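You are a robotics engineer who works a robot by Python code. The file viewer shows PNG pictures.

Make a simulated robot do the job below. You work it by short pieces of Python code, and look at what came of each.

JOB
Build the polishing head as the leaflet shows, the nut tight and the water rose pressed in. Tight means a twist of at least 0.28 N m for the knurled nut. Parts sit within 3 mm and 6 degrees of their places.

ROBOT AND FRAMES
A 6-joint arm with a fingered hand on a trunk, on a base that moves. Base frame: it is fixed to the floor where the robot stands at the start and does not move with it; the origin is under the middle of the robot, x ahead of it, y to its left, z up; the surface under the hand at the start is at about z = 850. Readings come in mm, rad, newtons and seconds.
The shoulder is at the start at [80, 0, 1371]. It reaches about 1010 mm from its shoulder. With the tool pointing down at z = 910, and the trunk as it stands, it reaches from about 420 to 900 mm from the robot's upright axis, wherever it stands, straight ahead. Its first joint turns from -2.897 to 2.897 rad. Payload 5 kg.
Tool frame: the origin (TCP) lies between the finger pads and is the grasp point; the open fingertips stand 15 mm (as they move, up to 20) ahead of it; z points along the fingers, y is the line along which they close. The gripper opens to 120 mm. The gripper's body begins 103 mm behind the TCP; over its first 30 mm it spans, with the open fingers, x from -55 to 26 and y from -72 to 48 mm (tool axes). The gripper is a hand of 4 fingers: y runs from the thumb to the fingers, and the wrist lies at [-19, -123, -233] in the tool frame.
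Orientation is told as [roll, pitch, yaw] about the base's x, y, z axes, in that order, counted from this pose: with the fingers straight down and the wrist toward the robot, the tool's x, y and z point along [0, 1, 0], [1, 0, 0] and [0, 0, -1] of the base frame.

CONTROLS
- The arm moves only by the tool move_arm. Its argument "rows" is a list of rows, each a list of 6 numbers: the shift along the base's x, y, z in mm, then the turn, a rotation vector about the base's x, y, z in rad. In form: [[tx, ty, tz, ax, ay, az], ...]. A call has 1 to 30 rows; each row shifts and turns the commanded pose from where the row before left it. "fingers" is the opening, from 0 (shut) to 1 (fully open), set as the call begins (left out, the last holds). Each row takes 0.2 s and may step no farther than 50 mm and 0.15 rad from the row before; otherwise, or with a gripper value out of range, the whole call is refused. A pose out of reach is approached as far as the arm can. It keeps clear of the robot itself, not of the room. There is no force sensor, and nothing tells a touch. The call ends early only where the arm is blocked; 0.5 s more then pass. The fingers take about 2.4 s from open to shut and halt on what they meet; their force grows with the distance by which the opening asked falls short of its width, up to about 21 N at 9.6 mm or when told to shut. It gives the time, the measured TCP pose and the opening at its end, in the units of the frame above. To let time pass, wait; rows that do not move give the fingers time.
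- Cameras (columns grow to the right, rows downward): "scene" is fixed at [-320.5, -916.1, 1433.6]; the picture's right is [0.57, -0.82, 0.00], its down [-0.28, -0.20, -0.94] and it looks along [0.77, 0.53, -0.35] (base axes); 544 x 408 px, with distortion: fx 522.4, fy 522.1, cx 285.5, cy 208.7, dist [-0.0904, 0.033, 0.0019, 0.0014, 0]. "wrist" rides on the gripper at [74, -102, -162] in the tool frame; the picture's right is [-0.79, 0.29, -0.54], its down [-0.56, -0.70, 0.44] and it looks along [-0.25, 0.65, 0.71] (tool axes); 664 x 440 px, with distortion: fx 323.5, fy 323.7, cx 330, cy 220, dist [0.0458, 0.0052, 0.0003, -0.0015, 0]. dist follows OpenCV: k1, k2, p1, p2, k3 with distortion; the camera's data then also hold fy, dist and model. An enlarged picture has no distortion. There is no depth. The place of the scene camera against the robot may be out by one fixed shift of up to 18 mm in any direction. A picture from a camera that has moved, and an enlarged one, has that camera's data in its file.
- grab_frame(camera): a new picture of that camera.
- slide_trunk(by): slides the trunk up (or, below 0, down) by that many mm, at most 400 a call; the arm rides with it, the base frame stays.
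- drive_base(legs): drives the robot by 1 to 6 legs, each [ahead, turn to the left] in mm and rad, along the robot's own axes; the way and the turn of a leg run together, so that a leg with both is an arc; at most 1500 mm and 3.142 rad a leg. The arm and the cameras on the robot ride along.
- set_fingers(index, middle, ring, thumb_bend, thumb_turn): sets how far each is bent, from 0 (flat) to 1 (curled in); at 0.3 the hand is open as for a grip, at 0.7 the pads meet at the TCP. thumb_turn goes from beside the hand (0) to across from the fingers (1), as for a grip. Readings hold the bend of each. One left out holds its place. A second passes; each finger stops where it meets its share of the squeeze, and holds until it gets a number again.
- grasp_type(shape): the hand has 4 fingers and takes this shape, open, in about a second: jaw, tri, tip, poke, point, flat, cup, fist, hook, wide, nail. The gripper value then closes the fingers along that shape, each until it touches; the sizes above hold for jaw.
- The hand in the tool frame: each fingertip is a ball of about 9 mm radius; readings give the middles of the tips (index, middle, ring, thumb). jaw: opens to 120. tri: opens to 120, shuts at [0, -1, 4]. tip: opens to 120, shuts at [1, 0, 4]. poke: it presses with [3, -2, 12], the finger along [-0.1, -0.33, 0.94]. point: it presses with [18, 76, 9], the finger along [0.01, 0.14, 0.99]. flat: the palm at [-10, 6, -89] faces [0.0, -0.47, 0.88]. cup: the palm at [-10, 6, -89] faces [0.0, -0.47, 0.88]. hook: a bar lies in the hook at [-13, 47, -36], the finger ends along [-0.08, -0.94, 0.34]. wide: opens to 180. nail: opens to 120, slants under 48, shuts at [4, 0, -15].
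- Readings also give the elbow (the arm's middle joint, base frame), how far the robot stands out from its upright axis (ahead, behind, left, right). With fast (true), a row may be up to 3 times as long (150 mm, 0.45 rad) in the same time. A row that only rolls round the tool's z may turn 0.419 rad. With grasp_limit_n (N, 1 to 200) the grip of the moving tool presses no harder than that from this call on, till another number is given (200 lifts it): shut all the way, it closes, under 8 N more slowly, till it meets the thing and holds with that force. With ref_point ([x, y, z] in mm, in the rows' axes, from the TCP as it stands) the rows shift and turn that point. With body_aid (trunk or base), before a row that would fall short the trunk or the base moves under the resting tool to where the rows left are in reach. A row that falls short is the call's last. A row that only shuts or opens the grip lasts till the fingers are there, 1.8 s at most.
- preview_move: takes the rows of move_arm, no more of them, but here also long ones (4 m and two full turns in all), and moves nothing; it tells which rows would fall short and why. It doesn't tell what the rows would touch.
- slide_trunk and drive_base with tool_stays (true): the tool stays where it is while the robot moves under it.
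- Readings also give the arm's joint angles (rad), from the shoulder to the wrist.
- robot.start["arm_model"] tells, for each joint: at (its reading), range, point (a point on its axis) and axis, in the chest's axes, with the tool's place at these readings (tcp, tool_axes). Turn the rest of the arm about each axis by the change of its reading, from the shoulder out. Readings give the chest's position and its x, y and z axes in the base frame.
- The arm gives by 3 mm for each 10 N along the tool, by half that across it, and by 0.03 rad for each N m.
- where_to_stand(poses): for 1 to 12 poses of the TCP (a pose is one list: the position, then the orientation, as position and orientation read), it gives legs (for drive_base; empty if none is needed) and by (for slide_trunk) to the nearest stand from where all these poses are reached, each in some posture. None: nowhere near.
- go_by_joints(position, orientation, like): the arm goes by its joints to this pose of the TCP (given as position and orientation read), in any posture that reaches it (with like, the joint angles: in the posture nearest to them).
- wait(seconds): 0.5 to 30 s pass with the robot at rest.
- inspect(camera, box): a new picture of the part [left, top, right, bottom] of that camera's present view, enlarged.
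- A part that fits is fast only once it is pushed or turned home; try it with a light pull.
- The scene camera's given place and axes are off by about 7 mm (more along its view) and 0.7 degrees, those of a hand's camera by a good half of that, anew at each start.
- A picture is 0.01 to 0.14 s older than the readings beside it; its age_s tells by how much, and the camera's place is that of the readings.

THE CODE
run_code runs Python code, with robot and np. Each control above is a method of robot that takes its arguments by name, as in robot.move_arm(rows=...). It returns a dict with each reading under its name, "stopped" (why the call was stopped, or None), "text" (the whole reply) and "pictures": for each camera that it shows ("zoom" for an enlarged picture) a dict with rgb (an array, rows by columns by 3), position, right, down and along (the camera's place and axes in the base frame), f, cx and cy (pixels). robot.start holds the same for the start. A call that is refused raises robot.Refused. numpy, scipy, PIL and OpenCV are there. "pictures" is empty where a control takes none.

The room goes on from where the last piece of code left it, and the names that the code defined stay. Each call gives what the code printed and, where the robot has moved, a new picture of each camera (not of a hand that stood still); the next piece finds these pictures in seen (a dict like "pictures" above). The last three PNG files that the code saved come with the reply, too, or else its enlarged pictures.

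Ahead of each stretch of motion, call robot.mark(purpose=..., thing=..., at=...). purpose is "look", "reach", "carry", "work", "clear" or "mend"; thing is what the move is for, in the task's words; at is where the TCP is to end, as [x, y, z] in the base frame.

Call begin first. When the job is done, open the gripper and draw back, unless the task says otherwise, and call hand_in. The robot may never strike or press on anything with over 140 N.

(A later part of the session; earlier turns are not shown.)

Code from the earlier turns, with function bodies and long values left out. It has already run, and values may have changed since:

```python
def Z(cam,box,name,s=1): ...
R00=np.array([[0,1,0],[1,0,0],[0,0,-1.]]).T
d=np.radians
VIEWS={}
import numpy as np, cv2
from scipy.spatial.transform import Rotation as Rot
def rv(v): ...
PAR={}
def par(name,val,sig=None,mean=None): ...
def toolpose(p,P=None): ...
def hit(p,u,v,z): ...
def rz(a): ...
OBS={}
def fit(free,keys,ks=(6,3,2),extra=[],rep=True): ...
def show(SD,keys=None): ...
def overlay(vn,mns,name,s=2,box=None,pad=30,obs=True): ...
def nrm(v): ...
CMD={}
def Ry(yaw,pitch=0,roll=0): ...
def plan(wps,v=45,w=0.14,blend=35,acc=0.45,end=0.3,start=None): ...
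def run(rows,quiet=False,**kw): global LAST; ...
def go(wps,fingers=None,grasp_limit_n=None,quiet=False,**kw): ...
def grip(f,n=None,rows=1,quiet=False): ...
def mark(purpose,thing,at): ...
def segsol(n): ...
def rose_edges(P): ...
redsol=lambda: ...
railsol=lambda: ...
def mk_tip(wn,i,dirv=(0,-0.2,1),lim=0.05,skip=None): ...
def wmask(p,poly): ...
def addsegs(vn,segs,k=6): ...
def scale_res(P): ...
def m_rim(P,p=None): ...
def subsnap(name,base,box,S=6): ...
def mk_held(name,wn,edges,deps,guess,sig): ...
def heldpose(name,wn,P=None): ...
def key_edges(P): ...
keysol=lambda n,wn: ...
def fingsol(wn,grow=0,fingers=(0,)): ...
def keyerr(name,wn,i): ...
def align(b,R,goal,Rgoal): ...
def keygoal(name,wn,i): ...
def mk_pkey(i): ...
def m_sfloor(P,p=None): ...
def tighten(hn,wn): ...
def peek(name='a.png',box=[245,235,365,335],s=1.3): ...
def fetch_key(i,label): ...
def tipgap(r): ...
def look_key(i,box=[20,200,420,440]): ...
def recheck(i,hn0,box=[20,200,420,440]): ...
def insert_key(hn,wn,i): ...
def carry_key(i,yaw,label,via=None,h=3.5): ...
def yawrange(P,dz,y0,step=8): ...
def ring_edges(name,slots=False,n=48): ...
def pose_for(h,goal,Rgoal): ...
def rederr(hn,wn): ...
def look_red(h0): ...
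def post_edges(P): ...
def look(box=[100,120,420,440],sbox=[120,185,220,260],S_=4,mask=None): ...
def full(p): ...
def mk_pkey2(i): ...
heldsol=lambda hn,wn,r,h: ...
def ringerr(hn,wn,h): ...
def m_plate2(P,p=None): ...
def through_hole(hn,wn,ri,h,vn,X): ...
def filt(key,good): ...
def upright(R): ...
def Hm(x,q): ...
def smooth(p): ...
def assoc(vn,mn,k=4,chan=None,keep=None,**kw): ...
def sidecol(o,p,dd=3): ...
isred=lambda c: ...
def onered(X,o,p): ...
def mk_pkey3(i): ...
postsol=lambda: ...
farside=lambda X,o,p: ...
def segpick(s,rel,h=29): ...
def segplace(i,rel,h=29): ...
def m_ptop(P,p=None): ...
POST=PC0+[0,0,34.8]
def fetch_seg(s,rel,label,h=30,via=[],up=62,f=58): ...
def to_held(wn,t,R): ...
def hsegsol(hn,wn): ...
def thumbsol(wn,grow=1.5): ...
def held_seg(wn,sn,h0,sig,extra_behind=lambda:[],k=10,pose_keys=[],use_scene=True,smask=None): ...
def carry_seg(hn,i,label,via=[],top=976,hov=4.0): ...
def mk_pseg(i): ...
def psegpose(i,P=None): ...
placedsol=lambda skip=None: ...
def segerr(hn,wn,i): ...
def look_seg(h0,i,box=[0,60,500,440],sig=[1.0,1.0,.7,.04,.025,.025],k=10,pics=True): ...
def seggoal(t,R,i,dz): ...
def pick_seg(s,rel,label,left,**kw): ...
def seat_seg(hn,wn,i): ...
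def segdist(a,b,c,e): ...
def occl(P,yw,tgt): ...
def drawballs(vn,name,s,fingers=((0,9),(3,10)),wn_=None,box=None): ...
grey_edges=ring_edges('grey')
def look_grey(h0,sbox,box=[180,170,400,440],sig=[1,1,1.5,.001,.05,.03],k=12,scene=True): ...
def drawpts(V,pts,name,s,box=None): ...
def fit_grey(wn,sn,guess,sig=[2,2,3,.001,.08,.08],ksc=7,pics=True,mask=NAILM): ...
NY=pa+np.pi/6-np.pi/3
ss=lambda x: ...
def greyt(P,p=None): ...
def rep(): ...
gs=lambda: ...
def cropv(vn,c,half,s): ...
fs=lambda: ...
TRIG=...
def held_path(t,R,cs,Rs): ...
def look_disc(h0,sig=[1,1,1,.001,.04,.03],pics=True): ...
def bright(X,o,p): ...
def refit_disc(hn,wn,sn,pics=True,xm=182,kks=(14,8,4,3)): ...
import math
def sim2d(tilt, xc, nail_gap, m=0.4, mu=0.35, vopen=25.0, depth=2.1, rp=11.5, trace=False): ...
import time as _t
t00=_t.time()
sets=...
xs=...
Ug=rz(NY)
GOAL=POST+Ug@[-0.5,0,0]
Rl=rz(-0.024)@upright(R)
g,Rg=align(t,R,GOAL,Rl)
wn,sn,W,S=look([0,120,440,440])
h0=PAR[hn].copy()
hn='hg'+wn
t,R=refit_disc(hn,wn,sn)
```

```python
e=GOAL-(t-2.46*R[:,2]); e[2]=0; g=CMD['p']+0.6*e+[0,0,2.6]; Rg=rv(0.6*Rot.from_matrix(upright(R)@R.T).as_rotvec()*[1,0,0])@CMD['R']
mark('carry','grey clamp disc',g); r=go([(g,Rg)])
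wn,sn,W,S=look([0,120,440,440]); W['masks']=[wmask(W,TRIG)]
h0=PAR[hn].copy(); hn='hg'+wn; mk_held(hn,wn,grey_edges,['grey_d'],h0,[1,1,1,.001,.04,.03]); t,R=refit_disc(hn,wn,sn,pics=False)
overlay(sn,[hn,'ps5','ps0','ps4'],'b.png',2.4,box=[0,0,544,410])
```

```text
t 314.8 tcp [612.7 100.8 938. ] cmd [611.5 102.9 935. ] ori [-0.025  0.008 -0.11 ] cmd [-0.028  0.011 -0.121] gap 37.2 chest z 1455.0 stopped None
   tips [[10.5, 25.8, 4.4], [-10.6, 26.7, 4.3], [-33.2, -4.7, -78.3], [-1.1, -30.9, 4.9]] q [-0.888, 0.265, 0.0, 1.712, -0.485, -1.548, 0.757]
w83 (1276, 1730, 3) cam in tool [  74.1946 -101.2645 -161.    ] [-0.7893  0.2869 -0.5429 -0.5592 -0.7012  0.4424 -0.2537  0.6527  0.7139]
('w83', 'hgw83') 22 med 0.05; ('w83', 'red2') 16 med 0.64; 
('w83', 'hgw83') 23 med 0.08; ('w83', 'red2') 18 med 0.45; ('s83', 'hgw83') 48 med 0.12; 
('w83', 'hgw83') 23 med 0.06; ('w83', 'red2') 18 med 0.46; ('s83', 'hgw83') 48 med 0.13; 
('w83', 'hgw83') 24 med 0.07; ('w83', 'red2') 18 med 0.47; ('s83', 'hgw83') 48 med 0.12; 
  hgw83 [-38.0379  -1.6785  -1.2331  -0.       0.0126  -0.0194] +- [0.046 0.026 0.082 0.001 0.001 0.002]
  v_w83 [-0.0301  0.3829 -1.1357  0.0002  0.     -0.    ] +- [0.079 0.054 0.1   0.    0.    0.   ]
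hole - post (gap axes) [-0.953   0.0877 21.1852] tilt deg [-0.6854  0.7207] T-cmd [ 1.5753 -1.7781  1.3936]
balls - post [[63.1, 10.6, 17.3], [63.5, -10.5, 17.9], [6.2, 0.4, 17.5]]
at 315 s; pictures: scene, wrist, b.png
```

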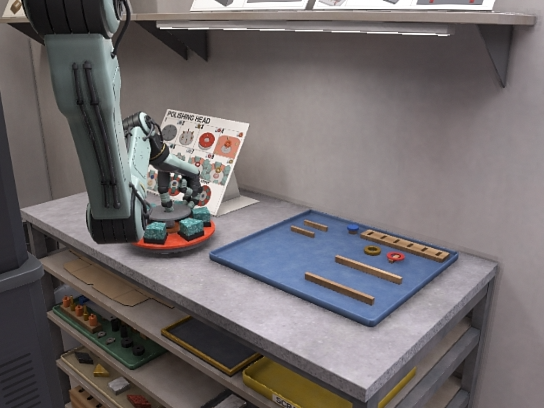

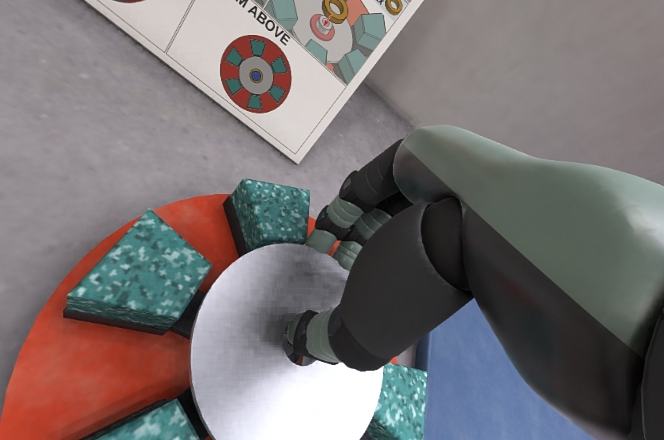

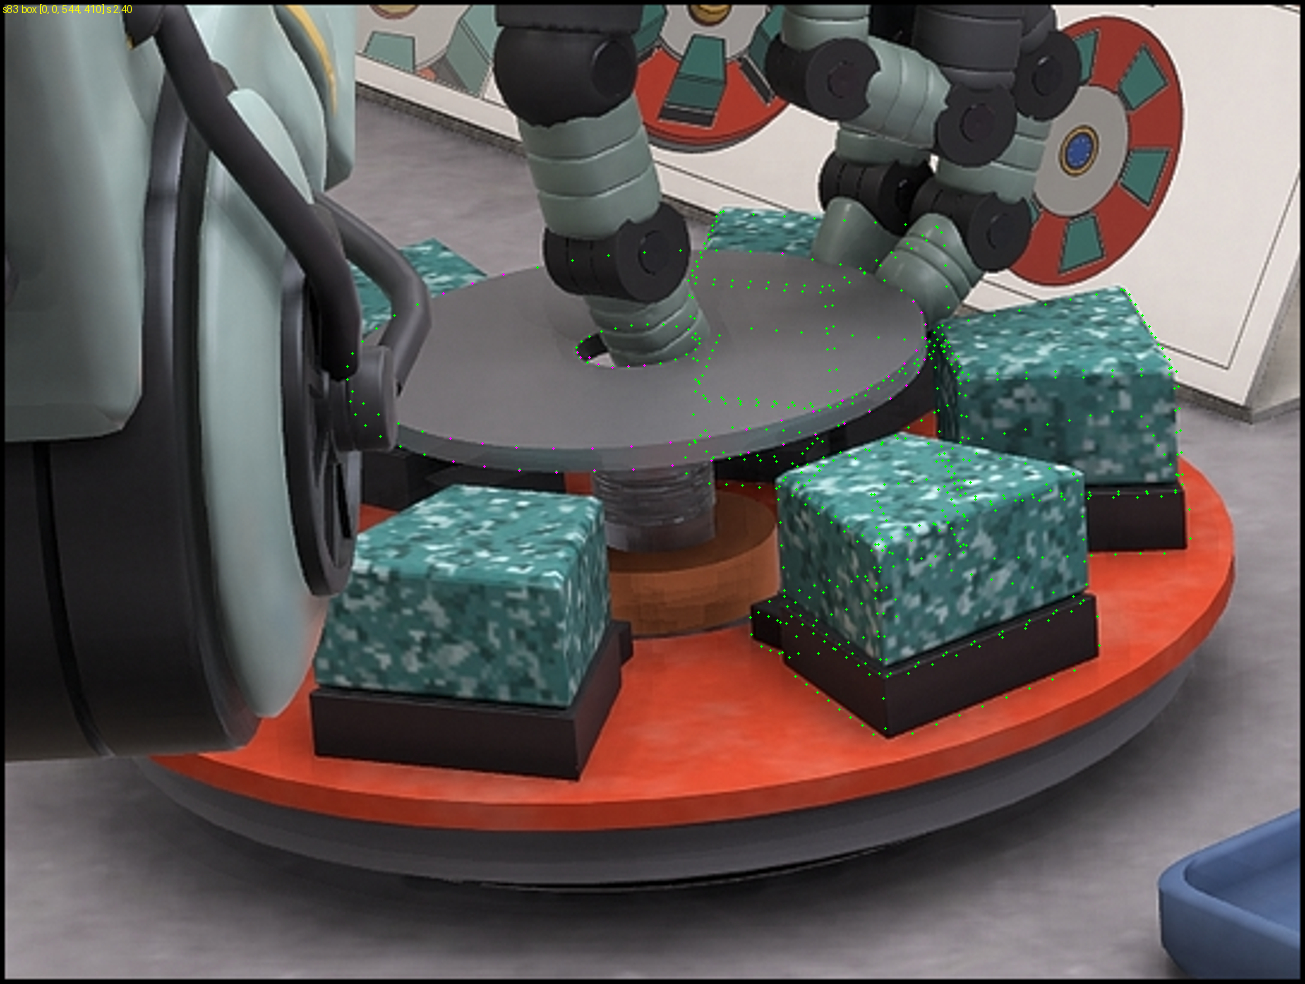

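```python
g=CMD['p']+Ug@[0.55,-0.05,0.4]; mark('carry','grey clamp disc',g); r=go([g])
mark('clear','grey clamp disc',g); r=grip(50/120)
wn,sn,W,S=look([0,120,440,440]); W['masks']=[wmask(W,TRIG)]
par('greyt',[*POST[:2],898.3,0,0],[3,3,3,.2,.2]); overlay(wn,['greyt','ptop'],'a.png',1.0,pad=150); overlay(sn,['greyt','ptop'],'b.png',2.4,box=[0,0,544,410])
```

```text
t 315.1 tcp [612.9 100.9 938.1] cmd [612.  102.8 935.4] ori [-0.03   0.013 -0.112] cmd [-0.028  0.011 -0.121] gap 37.4 chest z 1455.0 stopped None
   tips [[10.5, 25.8, 4.4], [-10.6, 26.7, 4.3], [-33.2, -4.7, -78.3], [-1.1, -30.9, 4.9]] q [-0.888, 0.267, 0.0, 1.709, -0.485, -1.55, 0.757]
t 316.6 tcp [614.7 100.7 934.5] cmd [612.  102.8 935.4] ori [-0.03   0.013 -0.112] cmd [-0.028  0.011 -0.121] gap 51.1 chest z 1454.8 stopped None
   tips [[10.8, 33.8, 4.3], [-11.4, 33.5, 4.4], [-33.3, -8.1, -65.9], [0.1, -35.1, 2.7]] q [-0.885, 0.271, 0.0, 1.703, -0.485, -1.545, 0.756]
w84 (1276, 1730, 3) cam in tool [  73.12   -101.2517 -164.0645] [-0.7906  0.2873 -0.5408 -0.5589 -0.6995  0.4454 -0.2503  0.6544  0.7136]
at 317 s; pictures: scene, wrist, a.png, b.png
```

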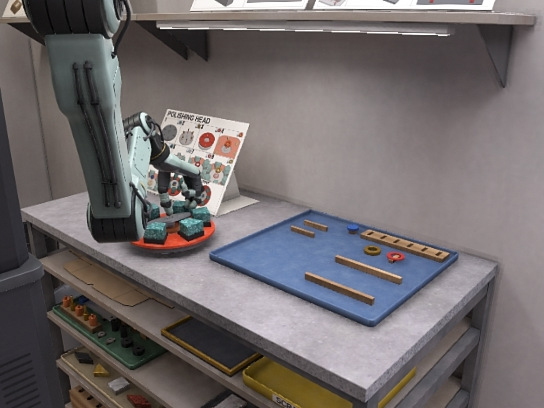

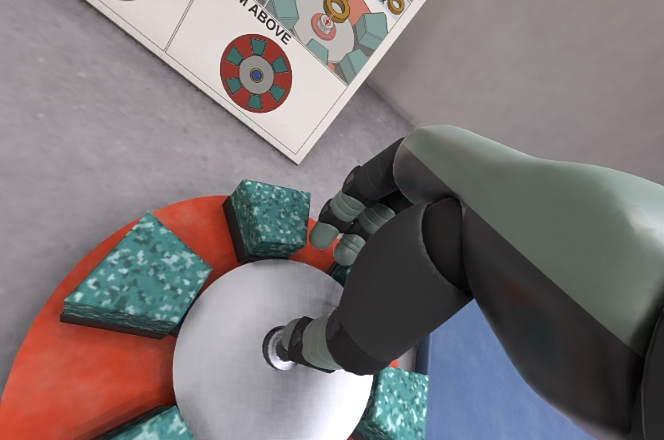

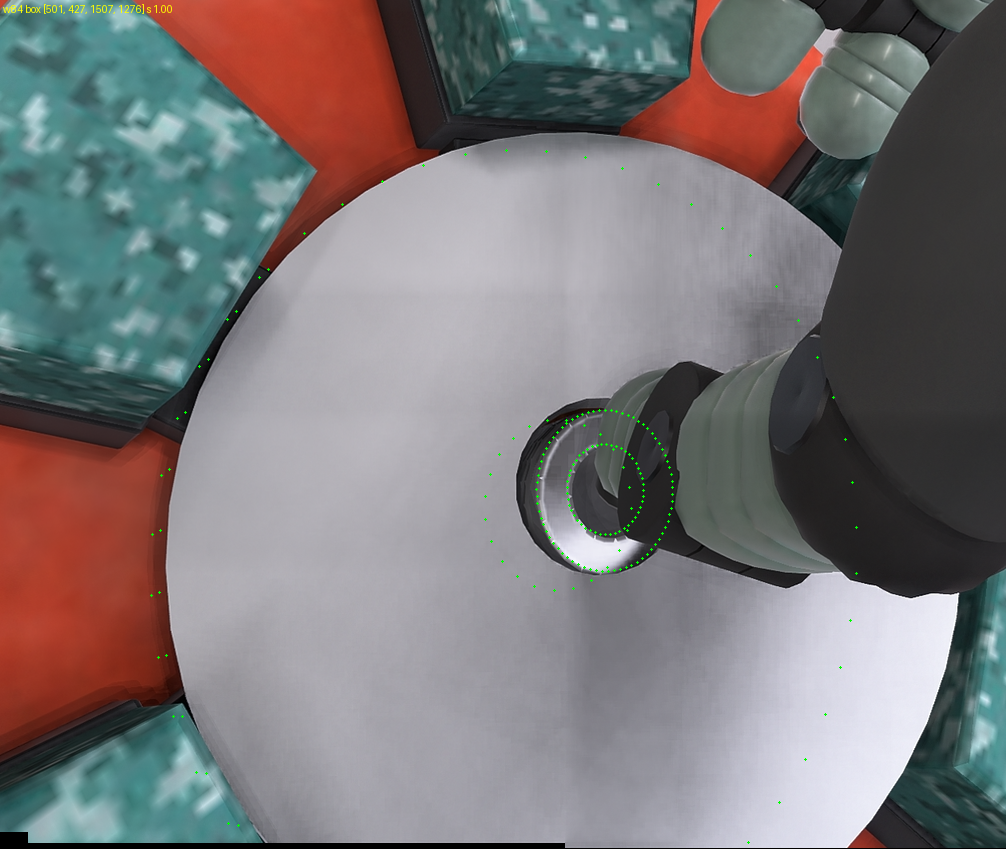

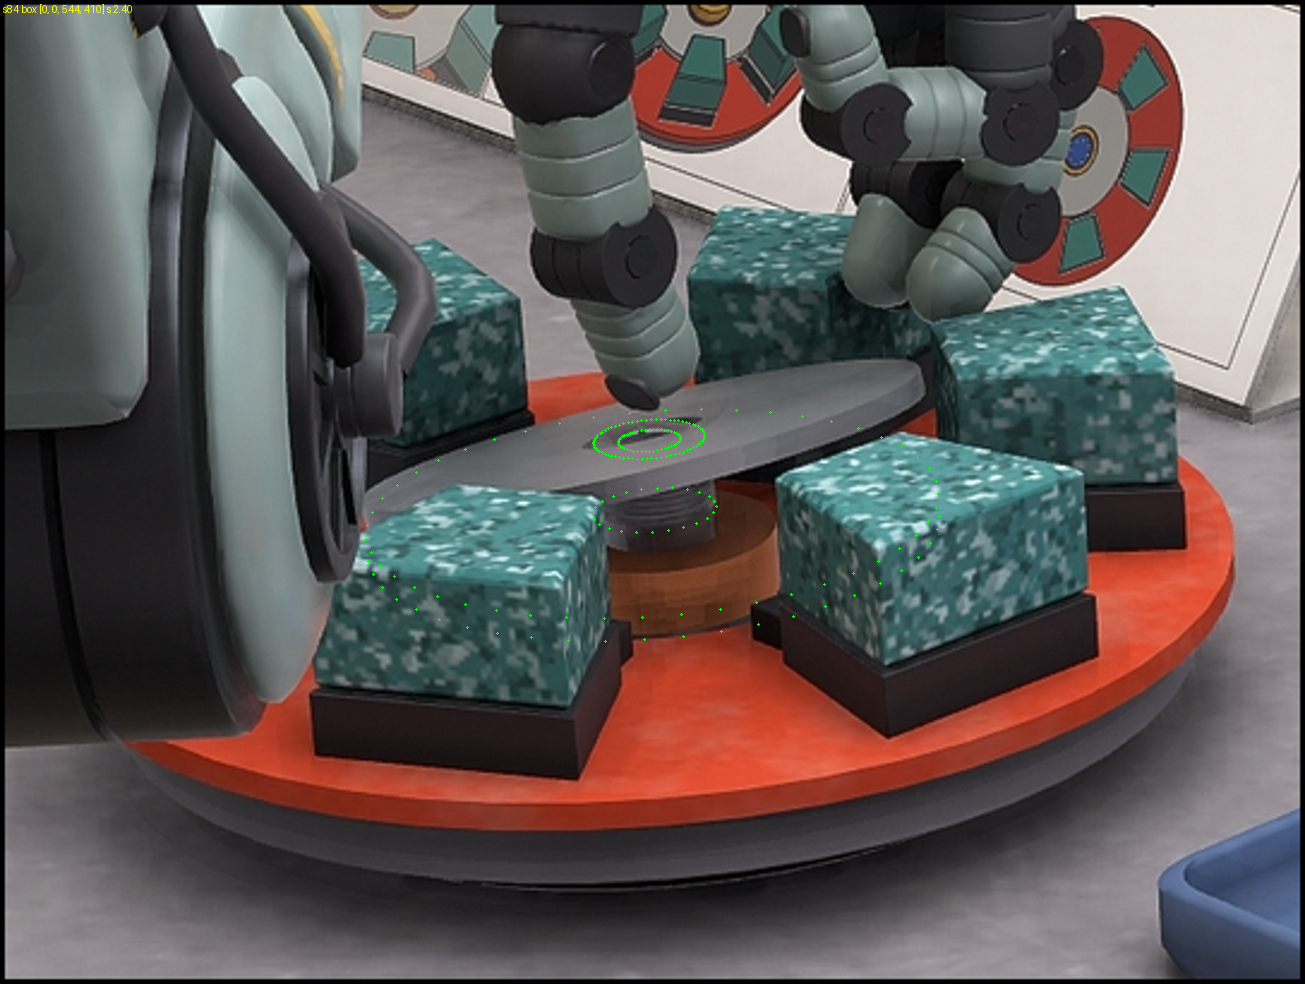

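```python
def fit_tilt(wn,sn,guess,kks=(16,10,5,3),mask=TRIG,scene=True):
    W=VIEWS[wn]; S=VIEWS[sn]; W['masks']=[wmask(W,mask)]; S['masks']=[np.array([(0,0),(162,0),(162,95),(184,125),(184,190),(155,230),(140,410),(0,410)],float)]
    for k_ in [k for k in OBS if k[1]=='greyt']: OBS.pop(k_)
    par('greyt',guess,[4,4,4,.2,.2]); big=lambda:[(V-V.mean(0))*1.08+V.mean(0) for V in placedsol()]
    for it,kk in enumerate(kks):
        ks=[]
        if assoc(wn,'greyt',k=kk,tags=['otop','itop'],sig=0.6,solids=lambda:fingsol(wn,2,(0,1))+placedsol(),keep=bright): ks.append((wn,'greyt'))
        if assoc(wn,'red2',k=8 if it==0 else 3,tags=['otop'],chan='rg' if it==0 else None,solids=lambda:big()+gs(),sig=0.8,keep=onered): ks.append((wn,'red2'))
        if scene and it>0 and assoc(sn,'greyt',k=max(kk*0.45,2),sig=0.6,solids=lambda:fingsol(wn,3,(0,1,3))+placedsol()): ks.append((sn,'greyt'))
        SD=fit(['greyt','v_'+wn],ks,ks=(0,),rep=True)
    show(SD); q=PAR['greyt']; Rd=rv([q[3],q[4],0]); th=np.linspace(0,2*np.pi,360,endpoint=False)
    for nm,z_ in (('bottom',-4.92),('top',0)):
        Hh=q[:3]+np.c_[12.68*np.cos(th),12.68*np.sin(th),0*th+z_]@Rd.T-POST; rr=np.hypot(Hh[:,0],Hh[:,1]); i=np.argmin(rr)
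        print(nm,'edge of hole: nearest to axis r %.2f at azim %.0f z %.1f'%(rr[i],np.degrees(np.arctan2(Hh[i,1],Hh[i,0])),Hh[i,2]),'centre',Hh.mean(0).round(2),'highest',Hh[np.argmax(Hh[:,2])].round(1),'lowest',Hh[np.argmin(Hh[:,2])].round(1))
    B=q[:3]+np.c_[58.9*np.cos(th),58.9*np.sin(th),0*th-4.92]@Rd.T; print('tilt',np.degrees(np.arccos(Rd[2,2])),'low side azim',np.degrees(np.arctan2(Rd[1,2],Rd[0,2])),'lowest rim',B[np.argmin(B[:,2])],'highest',B[np.argmax(B[:,2])])
    return q,Rd
c0=hit(S,641/2.4,434/2.4,POST[2]+1.5); print(c0-POST)
a=d(165); q,Rd=fit_tilt(wn,sn,[POST[0]-1.8,POST[1]+0.6,POST[2]+1.6,-0.29*np.sin(a),0.29*np.cos(a)],kks=(24,14,8,5,3))
overlay(wn,['greyt','ptop'],'a.png',1.0,pad=50); overlay(sn,['greyt','ptop'],'b.png',2.8,pad=40)
```

```text
[-1.8052  0.1346  1.5   ]
('w84', 'greyt') 27 med 0.37; ('w84', 'red2') 14 med 0.61; 
('w84', 'greyt') 40 med 0.07; ('w84', 'red2') 17 med 0.63; ('s84', 'greyt') 70 med 0.15; 
('w84', 'greyt') 40 med 0.06; ('w84', 'red2') 17 med 0.57; ('s84', 'greyt') 67 med 0.10; 
('w84', 'greyt') 40 med 0.08; ('w84', 'red2') 17 med 0.54; ('s84', 'greyt') 67 med 0.09; 
('w84', 'greyt') 40 med 0.07; ('w84', 'red2') 17 med 0.54; ('s84', 'greyt') 67 med 0.10; 
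  greyt [576.2675 105.985  915.1535  -0.279    0.0276] +- [0.083 0.056 0.06  0.001 0.001]
  v_w84 [ 0.1324  0.8832 -0.1253  0.      0.     -0.    ] +- [0.086 0.053 0.095 0.    0.    0.   ]
bottom edge of hole: nearest to axis r 11.05 at azim -97 z -0.4 centre [ 0.15  1.13 -3.88] highest [ -1.1 -11.   -0.4] lowest [ 1.4 13.2 -7.4]
top edge of hole: nearest to axis r 9.69 at azim -96 z 4.4 centre [0.29 2.48 0.85] highest [-1.  -9.6  4.4] lowest [ 1.6 14.6 -2.7]
tilt 16.064951401428154 low side azim 84.34468903031197 lowest rim [582.0634 160.9186 894.1268] highest [570.2033  48.3417 926.7246]
at 317 s; pictures: a.png, b.png
```

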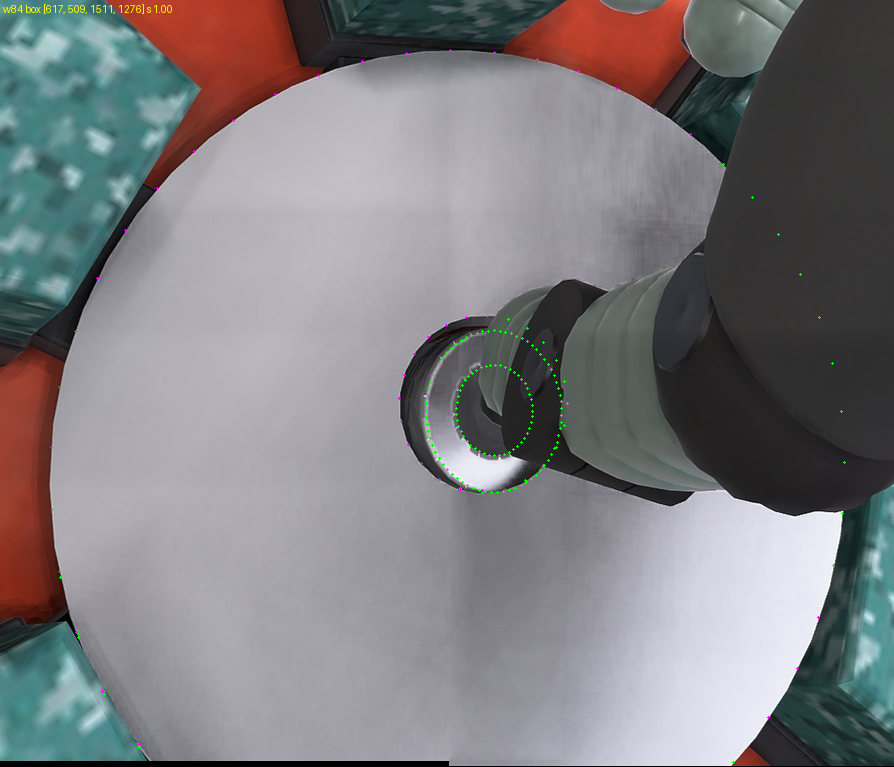

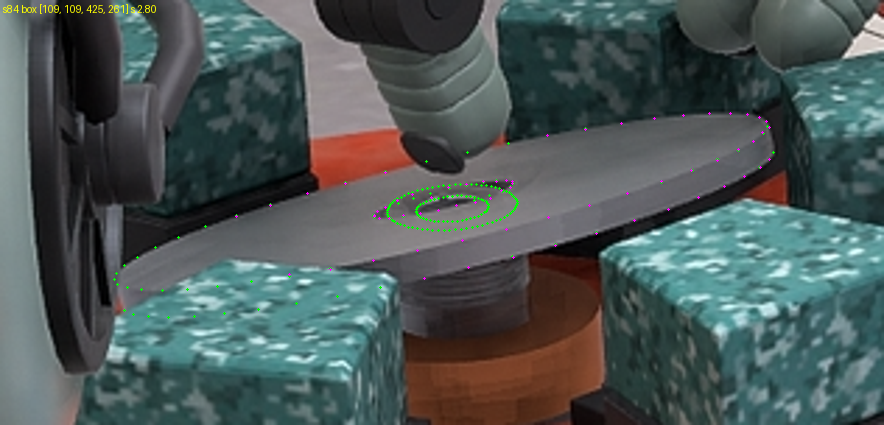

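```python
T,Rt=toolpose(W); TH=np.array([0.0,-35.4,3.5]); FM=np.array([-0.2,33.8,4.4]); th0=T+Rt@TH; fm0=T+Rt@FM; print('thumb',th0-POST,'fingers',Ug.T@(fm0-POST),'T-cmd',T-CMD['p'])
def thumb_to(goal,lift):
    a=nrm(th0-fm0); b=nrm(goal-(fm0+[0,0,lift])); ax=np.cross(a,b); dR=rv(nrm(ax)*np.arcsin(np.linalg.norm(ax)))
    return goal+dR@(CMD0-th0), dR@RC0
CMD0=CMD['p'].copy(); RC0=CMD['R'].copy()
A=thumb_to(POST+[1.2,-2.8,13.2],4); B=thumb_to(POST+[0.8,-6.8,11.7],4); print(A[0]-CMD0,B[0]-CMD0)
mark('mend','grey clamp disc',B[0]); r=go([A,B],v=1.6,w=0.03,blend=0.4,acc=0.7,end=0.7)
wn,sn,W,S=look([0,120,440,440]); W['masks']=[wmask(W,TRIG)]
overlay(wn,['greyt','ptop'],'a.png',1.0,pad=50); overlay(sn,['greyt','ptop'],'b.png',2.4,box=[0,0,544,410])
```

```text
thumb [ 4.2038  1.7228 17.9874] fingers [73.1979  0.1363 16.374 ] T-cmd [ 3.4013 -1.4525  0.0055]
[-3.5353 -2.3336 -0.9056] [-4.1179 -4.58   -1.7827]
t 318.7 tcp [610.9  97.4 934. ] cmd [607.9  98.2 933.6] ori [-0.041 -0.13   0.012] cmd [-0.033 -0.132  0.003] gap 50.9 chest z 1454.8 stopped None
   tips [[10.8, 33.8, 4.3], [-11.4, 33.5, 4.4], [-33.3, -8.1, -65.9], [0.1, -35.1, 2.7]] q [-0.911, 0.166, 0.0, 1.782, -0.543, -1.381, 0.696]
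w85 (1276, 1730, 3) cam in tool [  73.7895 -102.3083 -162.0642] [-0.789   0.2891 -0.5422 -0.5609 -0.699   0.4435 -0.2508  0.654   0.7137]
at 319 s; pictures: scene, wrist, a.png, b.png
```

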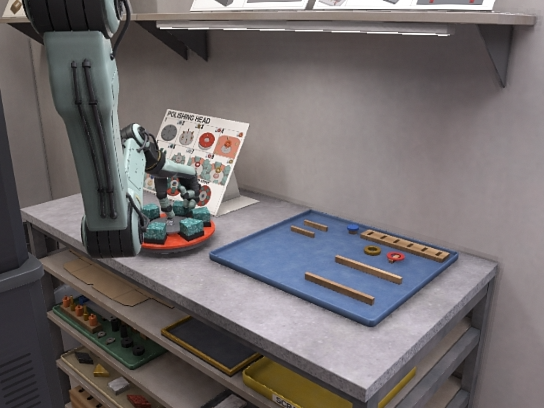

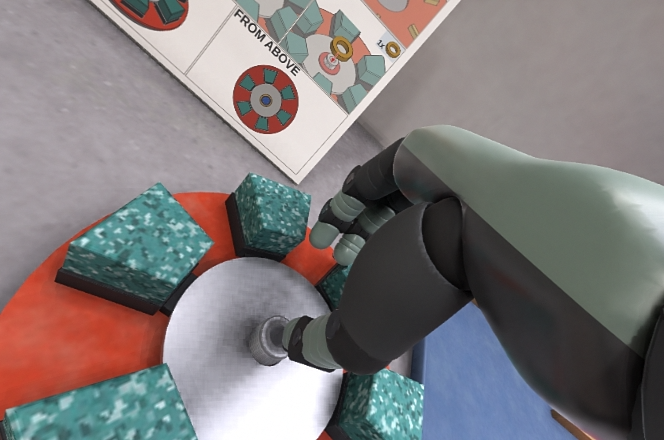

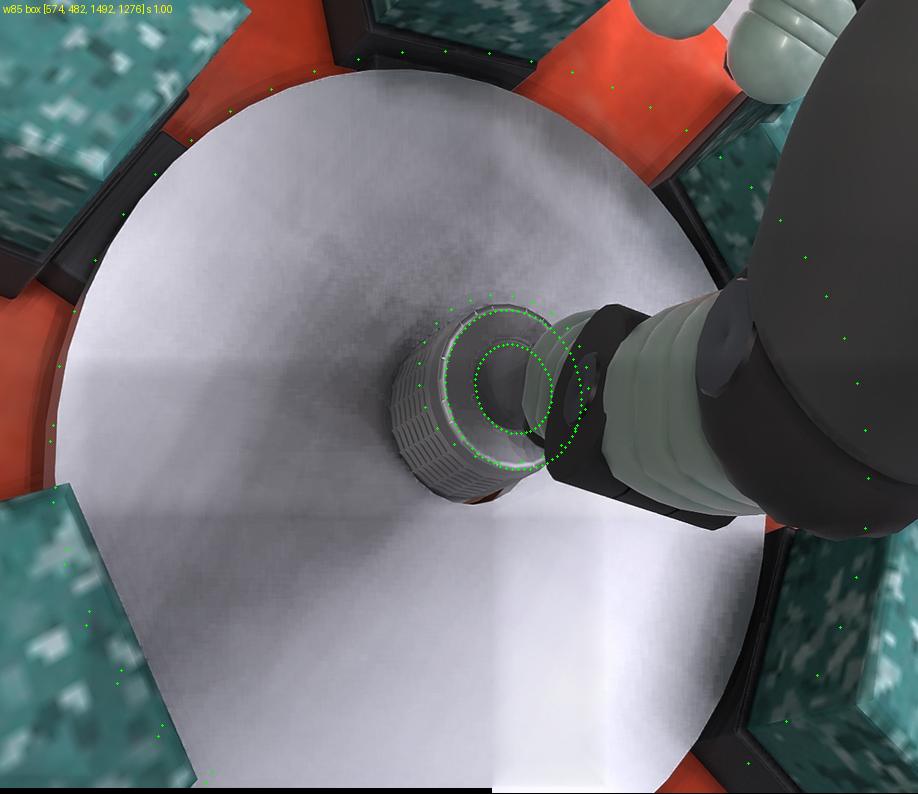

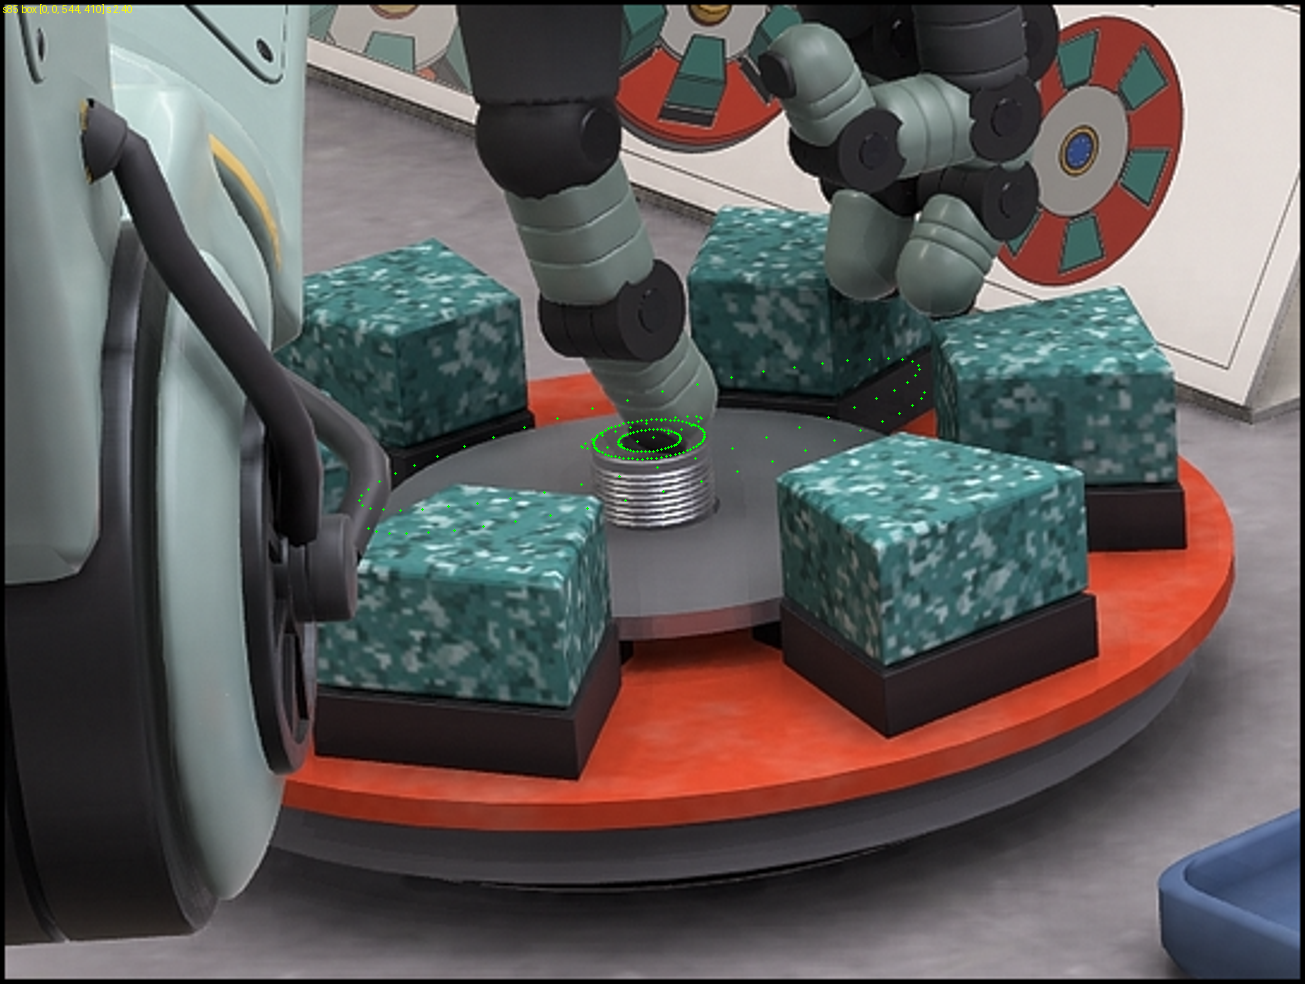

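```python
q,Rd=fit_tilt(wn,sn,[POST[0],POST[1],898.3,0,0],kks=(14,8,5,3))
overlay(wn,['greyt','ptop'],'a.png',1.0,pad=50); overlay(sn,['greyt','ptop'],'b.png',2.8,pad=40)
for k_ in ['washer','nut','rose','floor']: print(k_,PAR[k_])
print([k for k in OBS if k[1] in('washer','nut','rose')])
Z('scene',[355,238,415,272],'c.png',2)
```

```text
('w85', 'greyt') 28 med 0.08; ('w85', 'red2') 11 med 0.38; 
('w85', 'greyt') 28 med 0.08; ('w85', 'red2') 11 med 0.35; ('s85', 'greyt') 42 med 0.35; 
('w85', 'greyt') 28 med 0.08; ('w85', 'red2') 11 med 0.35; ('s85', 'greyt') 42 med 0.28; 
('w85', 'greyt') 27 med 0.07; ('w85', 'red2') 11 med 0.36; ('s85', 'greyt') 42 med 0.28; 
  greyt [576.1492 102.6217 898.8681   0.0012  -0.0001] +- [0.127 0.082 0.087 0.001 0.001]
  v_w85 [-0.2356 -0.3572 -0.223  -0.     -0.      0.    ] +- [0.147 0.073 0.151 0.    0.    0.   ]
bottom edge of hole: nearest to axis r 11.79 at azim 101 z -20.3 centre [  0.17  -0.88 -20.36] highest [  1.7  11.7 -20.3] lowest [ -1.4 -13.5 -20.4]
top edge of hole: nearest to axis r 11.78 at azim 101 z -15.4 centre [  0.17  -0.88 -15.44] highest [  1.7  11.7 -15.4] lowest [ -1.4 -13.5 -15.5]
tilt 0.06886191586811634 low side azim -96.88956146364406 lowest rim [568.9718  44.1667 893.8773] highest [583.328  161.0885 894.0189]
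washer [ 814.8776 -445.91    866.6845    0.    ]
nut [ 820.4865 -379.0851  865.2704   -0.085 ]
rose [ 904.8991 -276.005   875.4849    0.6992]
floor [856.0131]
[('s0', 'washer'), ('w1', 'washer'), ('s0', 'rose'), ('s0', 'nut'), ('w0', 'rose'), ('w0', 'nut'), ('w1', 'rose'), ('w2', 'rose'), ('w2', 'nut'), ('w13', 'rose'), ('w16', 'washer'), ('w16', 'nut')]
at 319 s; pictures: a.png, b.png, c.png
```

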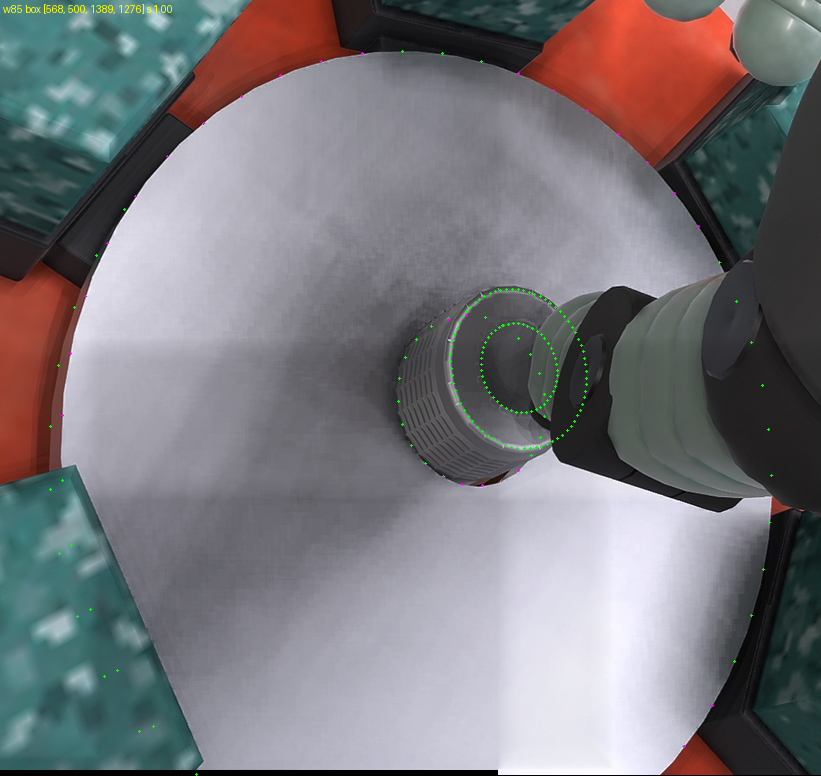

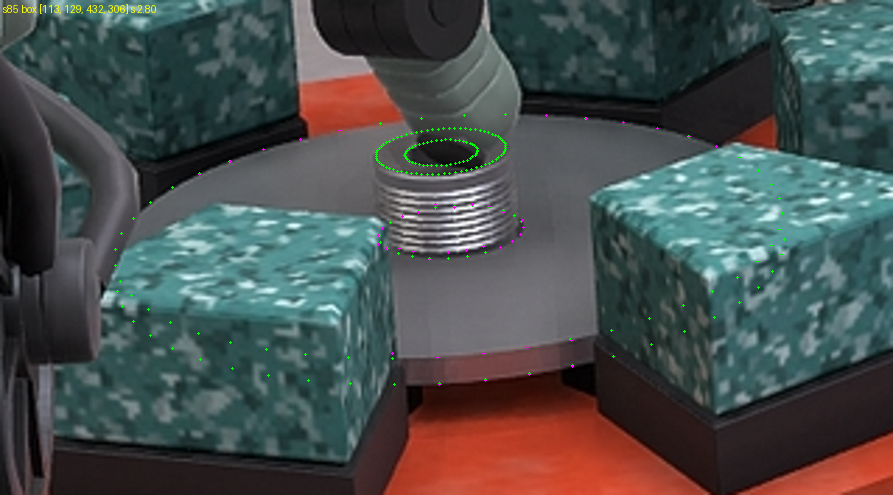

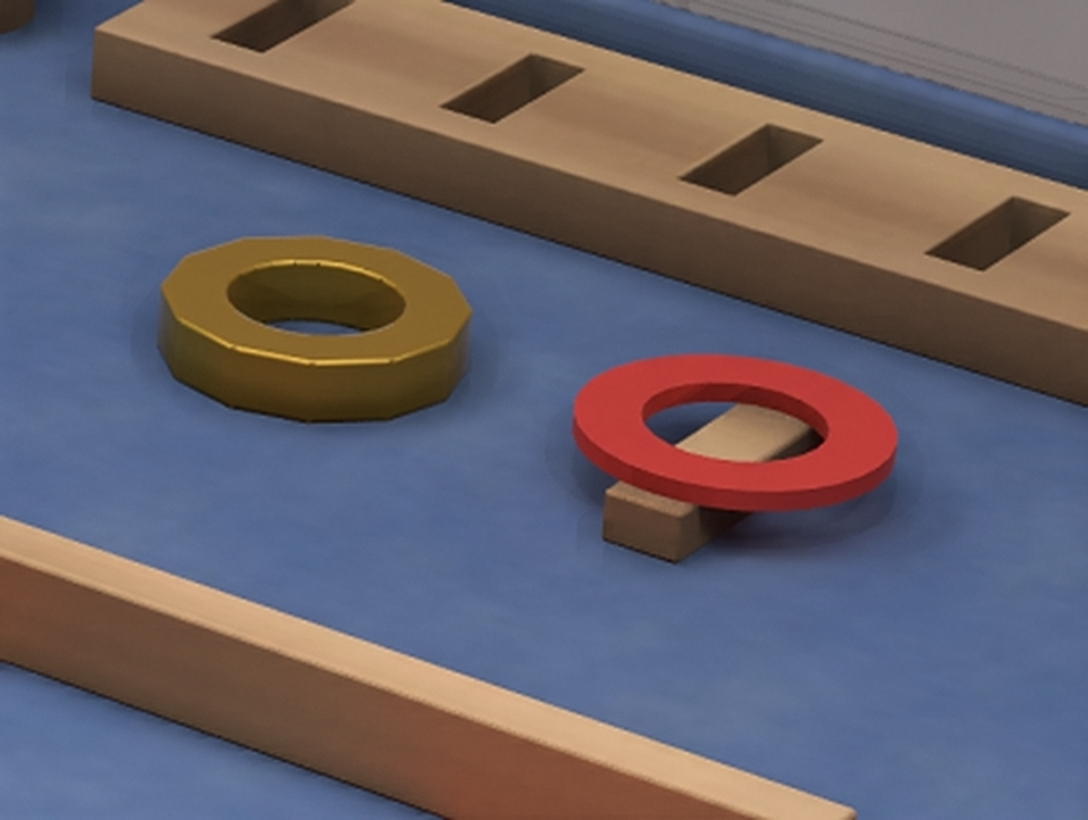

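```python
GREYTOP=898.7; WY=d(-62); Rw=Ry(WY-0.008); C=PAR['washer'][:3].copy(); p0=CMD['p'].copy()
G=np.r_[(C-Ry(WY)@[0,0.3,0])[:2]-[2.6,-0.2],885.]
rows=plan([p0+[0,0,42],(G+[-8,18,52],Rw),G],end=0.2,blend=28)
txt=robot.preview_move(rows=rows[:30])['text']; print(len(rows),txt); assert txt.startswith('every')
mark('reach','red washer',G+[0,0,-13.5]); r=run(rows,fingers=52/120)
wn,sn,W,S=look([190,170,400,400],[355,225,425,278]); W['masks']=[wmask(W,TRIG)]
overlay(wn,['washer','nut'],'a.png',1.1,pad=80); overlay(sn,['washer','nut'],'b.png',2.4,pad=100)
```

```text
17 every row is in reach
fingertips at the last pose, as now bent (base frame): [[840.0, -470.0, 881.0], [821.0, -481.0, 881.0], [782.0, -454.0, 951.0], [798.0, -415.0, 882.0]]
t 322.5 tcp [ 813.3 -446.9  884.9] cmd [ 812.1 -445.4  885. ] ori [ 0.     0.002 -1.079] cmd [ 0.    0.   -1.09] gap 52.3 chest z 1454.8 stopped None
   tips [[10.1, 35.2, 4.1], [-10.9, 34.9, 3.6], [-33.3, -8.1, -65.9], [-0.1, -36.2, 2.5]] q [0.075, 0.607, 0.0, 1.007, -0.511, -1.21, 0.953]
w86 (917, 840, 3) cam in tool [  74.5813 -102.0641 -162.1962] [-0.7888  0.2881 -0.543  -0.5603 -0.7004  0.4423 -0.2529  0.653   0.7139]
at 322 s; pictures: scene, wrist, a.png, b.png
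```

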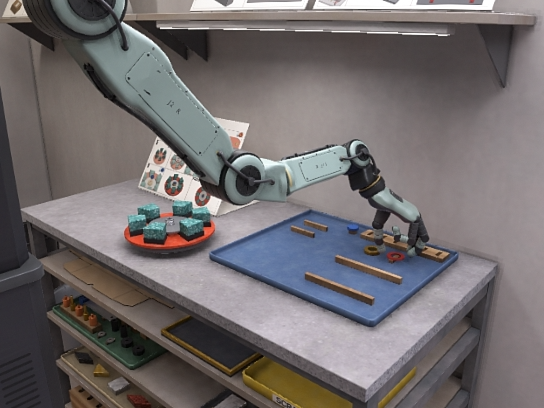

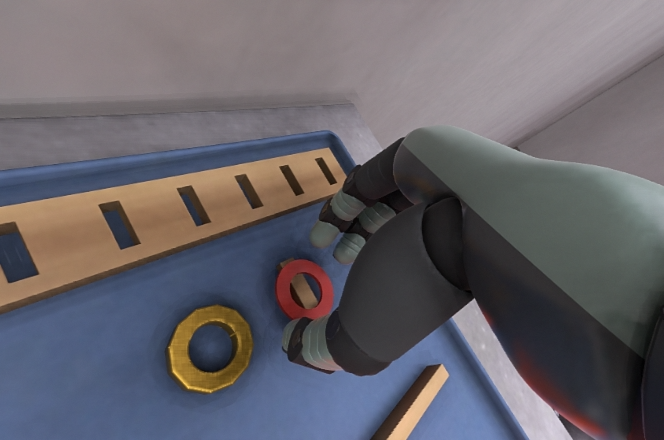

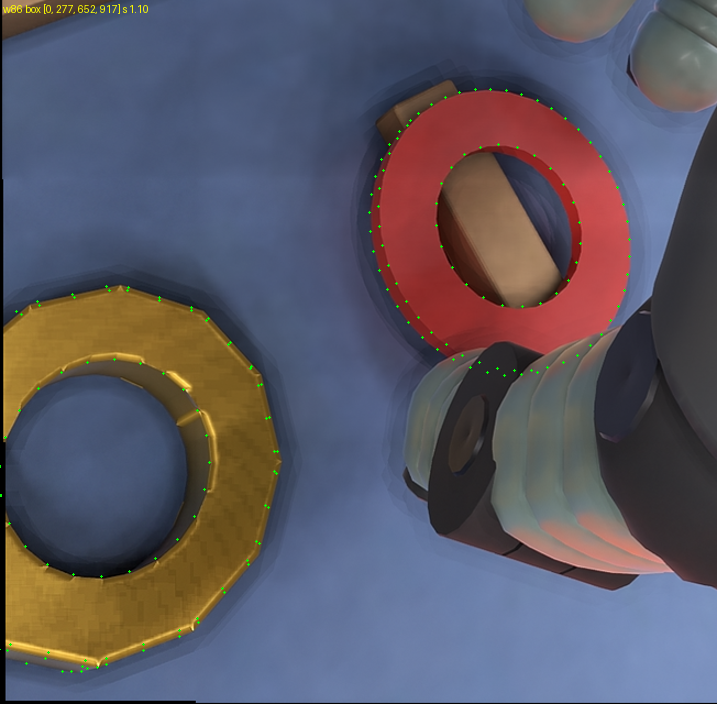

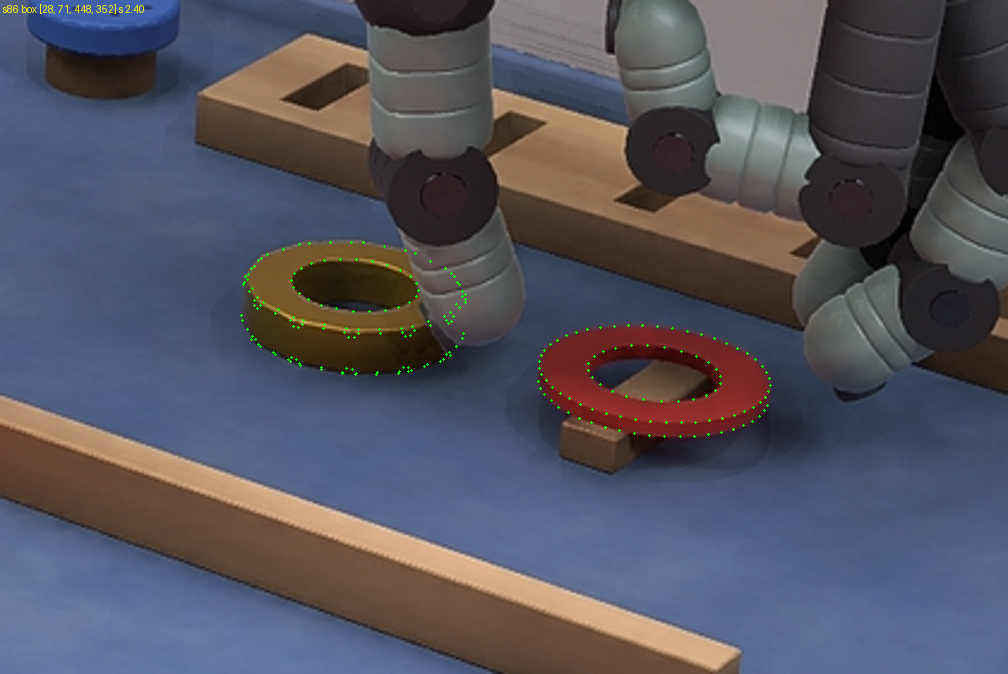

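```python
assoc(wn,'washer',k=5,sil=True,sig=0.7,chan='rg'); assoc(sn,'washer',k=2.5,sig=0.6)
SD=fit(['v_'+wn,'washer'],[(wn,'washer'),(sn,'washer')],ks=(0,3,2)); show(SD)
T,Rt=toolpose(W); C=PAR['washer'][:3].copy(); e=Rt.T@(C-T); print('T-cmd',T-CMD['p'],'washer in tool',e)
dl=Rt@np.array([e[0]+0.1,e[1]-0.3,0]); dl[2]=0; g=CMD['p']+dl+[0,0,870.6-T[2]]
mark('reach','red washer',g); r=go([g+[0,0,7],g],v=6,blend=2,acc=0.5,end=0.35)
r=run([[0]*6]*9,fingers=0,grasp_limit_n=6); print(r['bend'])
washer_edges=ring_edges('washer')
def fit_ring(name,edges,wn,sn,guess,sig=[1.5,1.5,1.5,.001,.06,.06],chan='rg',kks=(10,5,3),scene=True,pics=True,sol=lambda:[],free_view=True):
    W=VIEWS[wn]; W['masks']=[wmask(W,TRIG)]; hn='h'+name[0]+wn; mk_held(hn,wn,edges,[name+'_d'],guess,sig)
    for it,kk in enumerate(kks):
        ks=[]
        if assoc(wn,hn,k=kk,sil=True,sig=0.7,chan=chan,solids=lambda:fingsol(wn,1.5,(0,1,3))): ks.append((wn,hn))
        if scene and it>0 and assoc(sn,hn,k=max(2,kk*0.6),sil=True,sig=0.6,chan=chan,solids=lambda:fingsol(wn,1.5,(0,1,3))+sol()): ks.append((sn,hn))
        SD=fit([hn]+(['v_'+wn] if it==len(kks)-1 and free_view else []),ks,ks=(0,),rep=it==len(kks)-1)
    show(SD); t,R=heldpose(hn,wn); T,Rt=toolpose(W); print('centre',t,'tilt deg',np.degrees(R[:2,2]),'T-cmd',T-CMD['p'])
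    print('balls in its frame',[np.round(R.T@(T+Rt@W['tips'][j]-t),1).tolist() for j in (0,1,3)])
    if pics: overlay(wn,[hn],'a.png',1.5,pad=80); overlay(sn,[hn],'b.png',3,pad=80)
    return hn,t,R
wn,sn,W,S=look([230,190,400,380],[355,225,425,278])
hn,t,R=fit_ring('washer',washer_edges,wn,sn,to_held(wn,C,Ry(WY)@R00.T))
```

```text
('w86', 'washer') 68 med 0.15; ('s86', 'washer') 95 med 0.07; 
  v_w86 [ 0.1766  0.1891  0.169  -0.      0.      0.    ] +- [0.496 0.237 0.29  0.    0.    0.   ]
  washer [ 814.8522 -445.8666  866.68      0.    ] +- [0.496 0.208 0.25  0.   ]
T-cmd [ 1.5787 -1.1689  0.22  ] washer in tool [ 1.3595 -0.1015 18.5398]
t 323.4 tcp [ 815.  -445.4  871.9] cmd [ 813.2 -444.4  870.4] ori [ 0.     0.002 -1.079] cmd [ 0.    0.   -1.09] gap 52.6 chest z 1454.9 stopped None
   tips [[10.1, 35.2, 4.1], [-10.9, 34.9, 3.6], [-33.3, -8.1, -65.9], [-0.1, -36.2, 2.5]] q [0.073, 0.618, 0.0, 0.944, -0.524, -1.166, 0.983]
t 326.2 tcp [ 814.6 -445.4  872. ] cmd [ 813.2 -444.4  870.4] ori [ 0.002  0.    -1.079] cmd [ 0.    0.   -1.09] gap 38.3 chest z 1454.8 stopped None
   tips [[10.8, 26.8, 5.1], [-11.6, 27.0, 4.4], [-33.0, -5.5, -77.1], [-0.9, -30.1, 3.0]] q [0.073, 0.616, 0.0, 0.948, -0.525, -1.166, 0.984]
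[0.58, 0.58, 1.0, 0.56, 1.0]
w87 (758, 680, 3) cam in tool [  75.5206 -101.4089 -161.0493] [-0.7895  0.2867 -0.5426 -0.5589 -0.7013  0.4426 -0.2536  0.6527  0.7139]
('w87', 'hww87') 34 med 0.18; ('s87', 'hww87') 56 med 0.10; 
  hww87 [ 0.3757 -0.9172 -4.4946 -0.0011  0.0008  0.0115] +- [0.245 0.122 0.404 0.001 0.003 0.005]
  v_w87 [-0.1221  0.1125 -0.2726  0.      0.      0.    ] +- [0.511 0.363 0.444 0.    0.    0.   ]
centre [ 814.5999 -445.9959  866.7991] tilt deg [ 0.1297 -0.6144] T-cmd [ 1.9875 -0.8315  0.9153]
balls in its frame [[26.4, 11.7, -0.3], [26.6, -10.7, 0.4], [-30.5, -0.0, 1.1]]
at 326 s; pictures: scene, wrist, a.png, b.png
```

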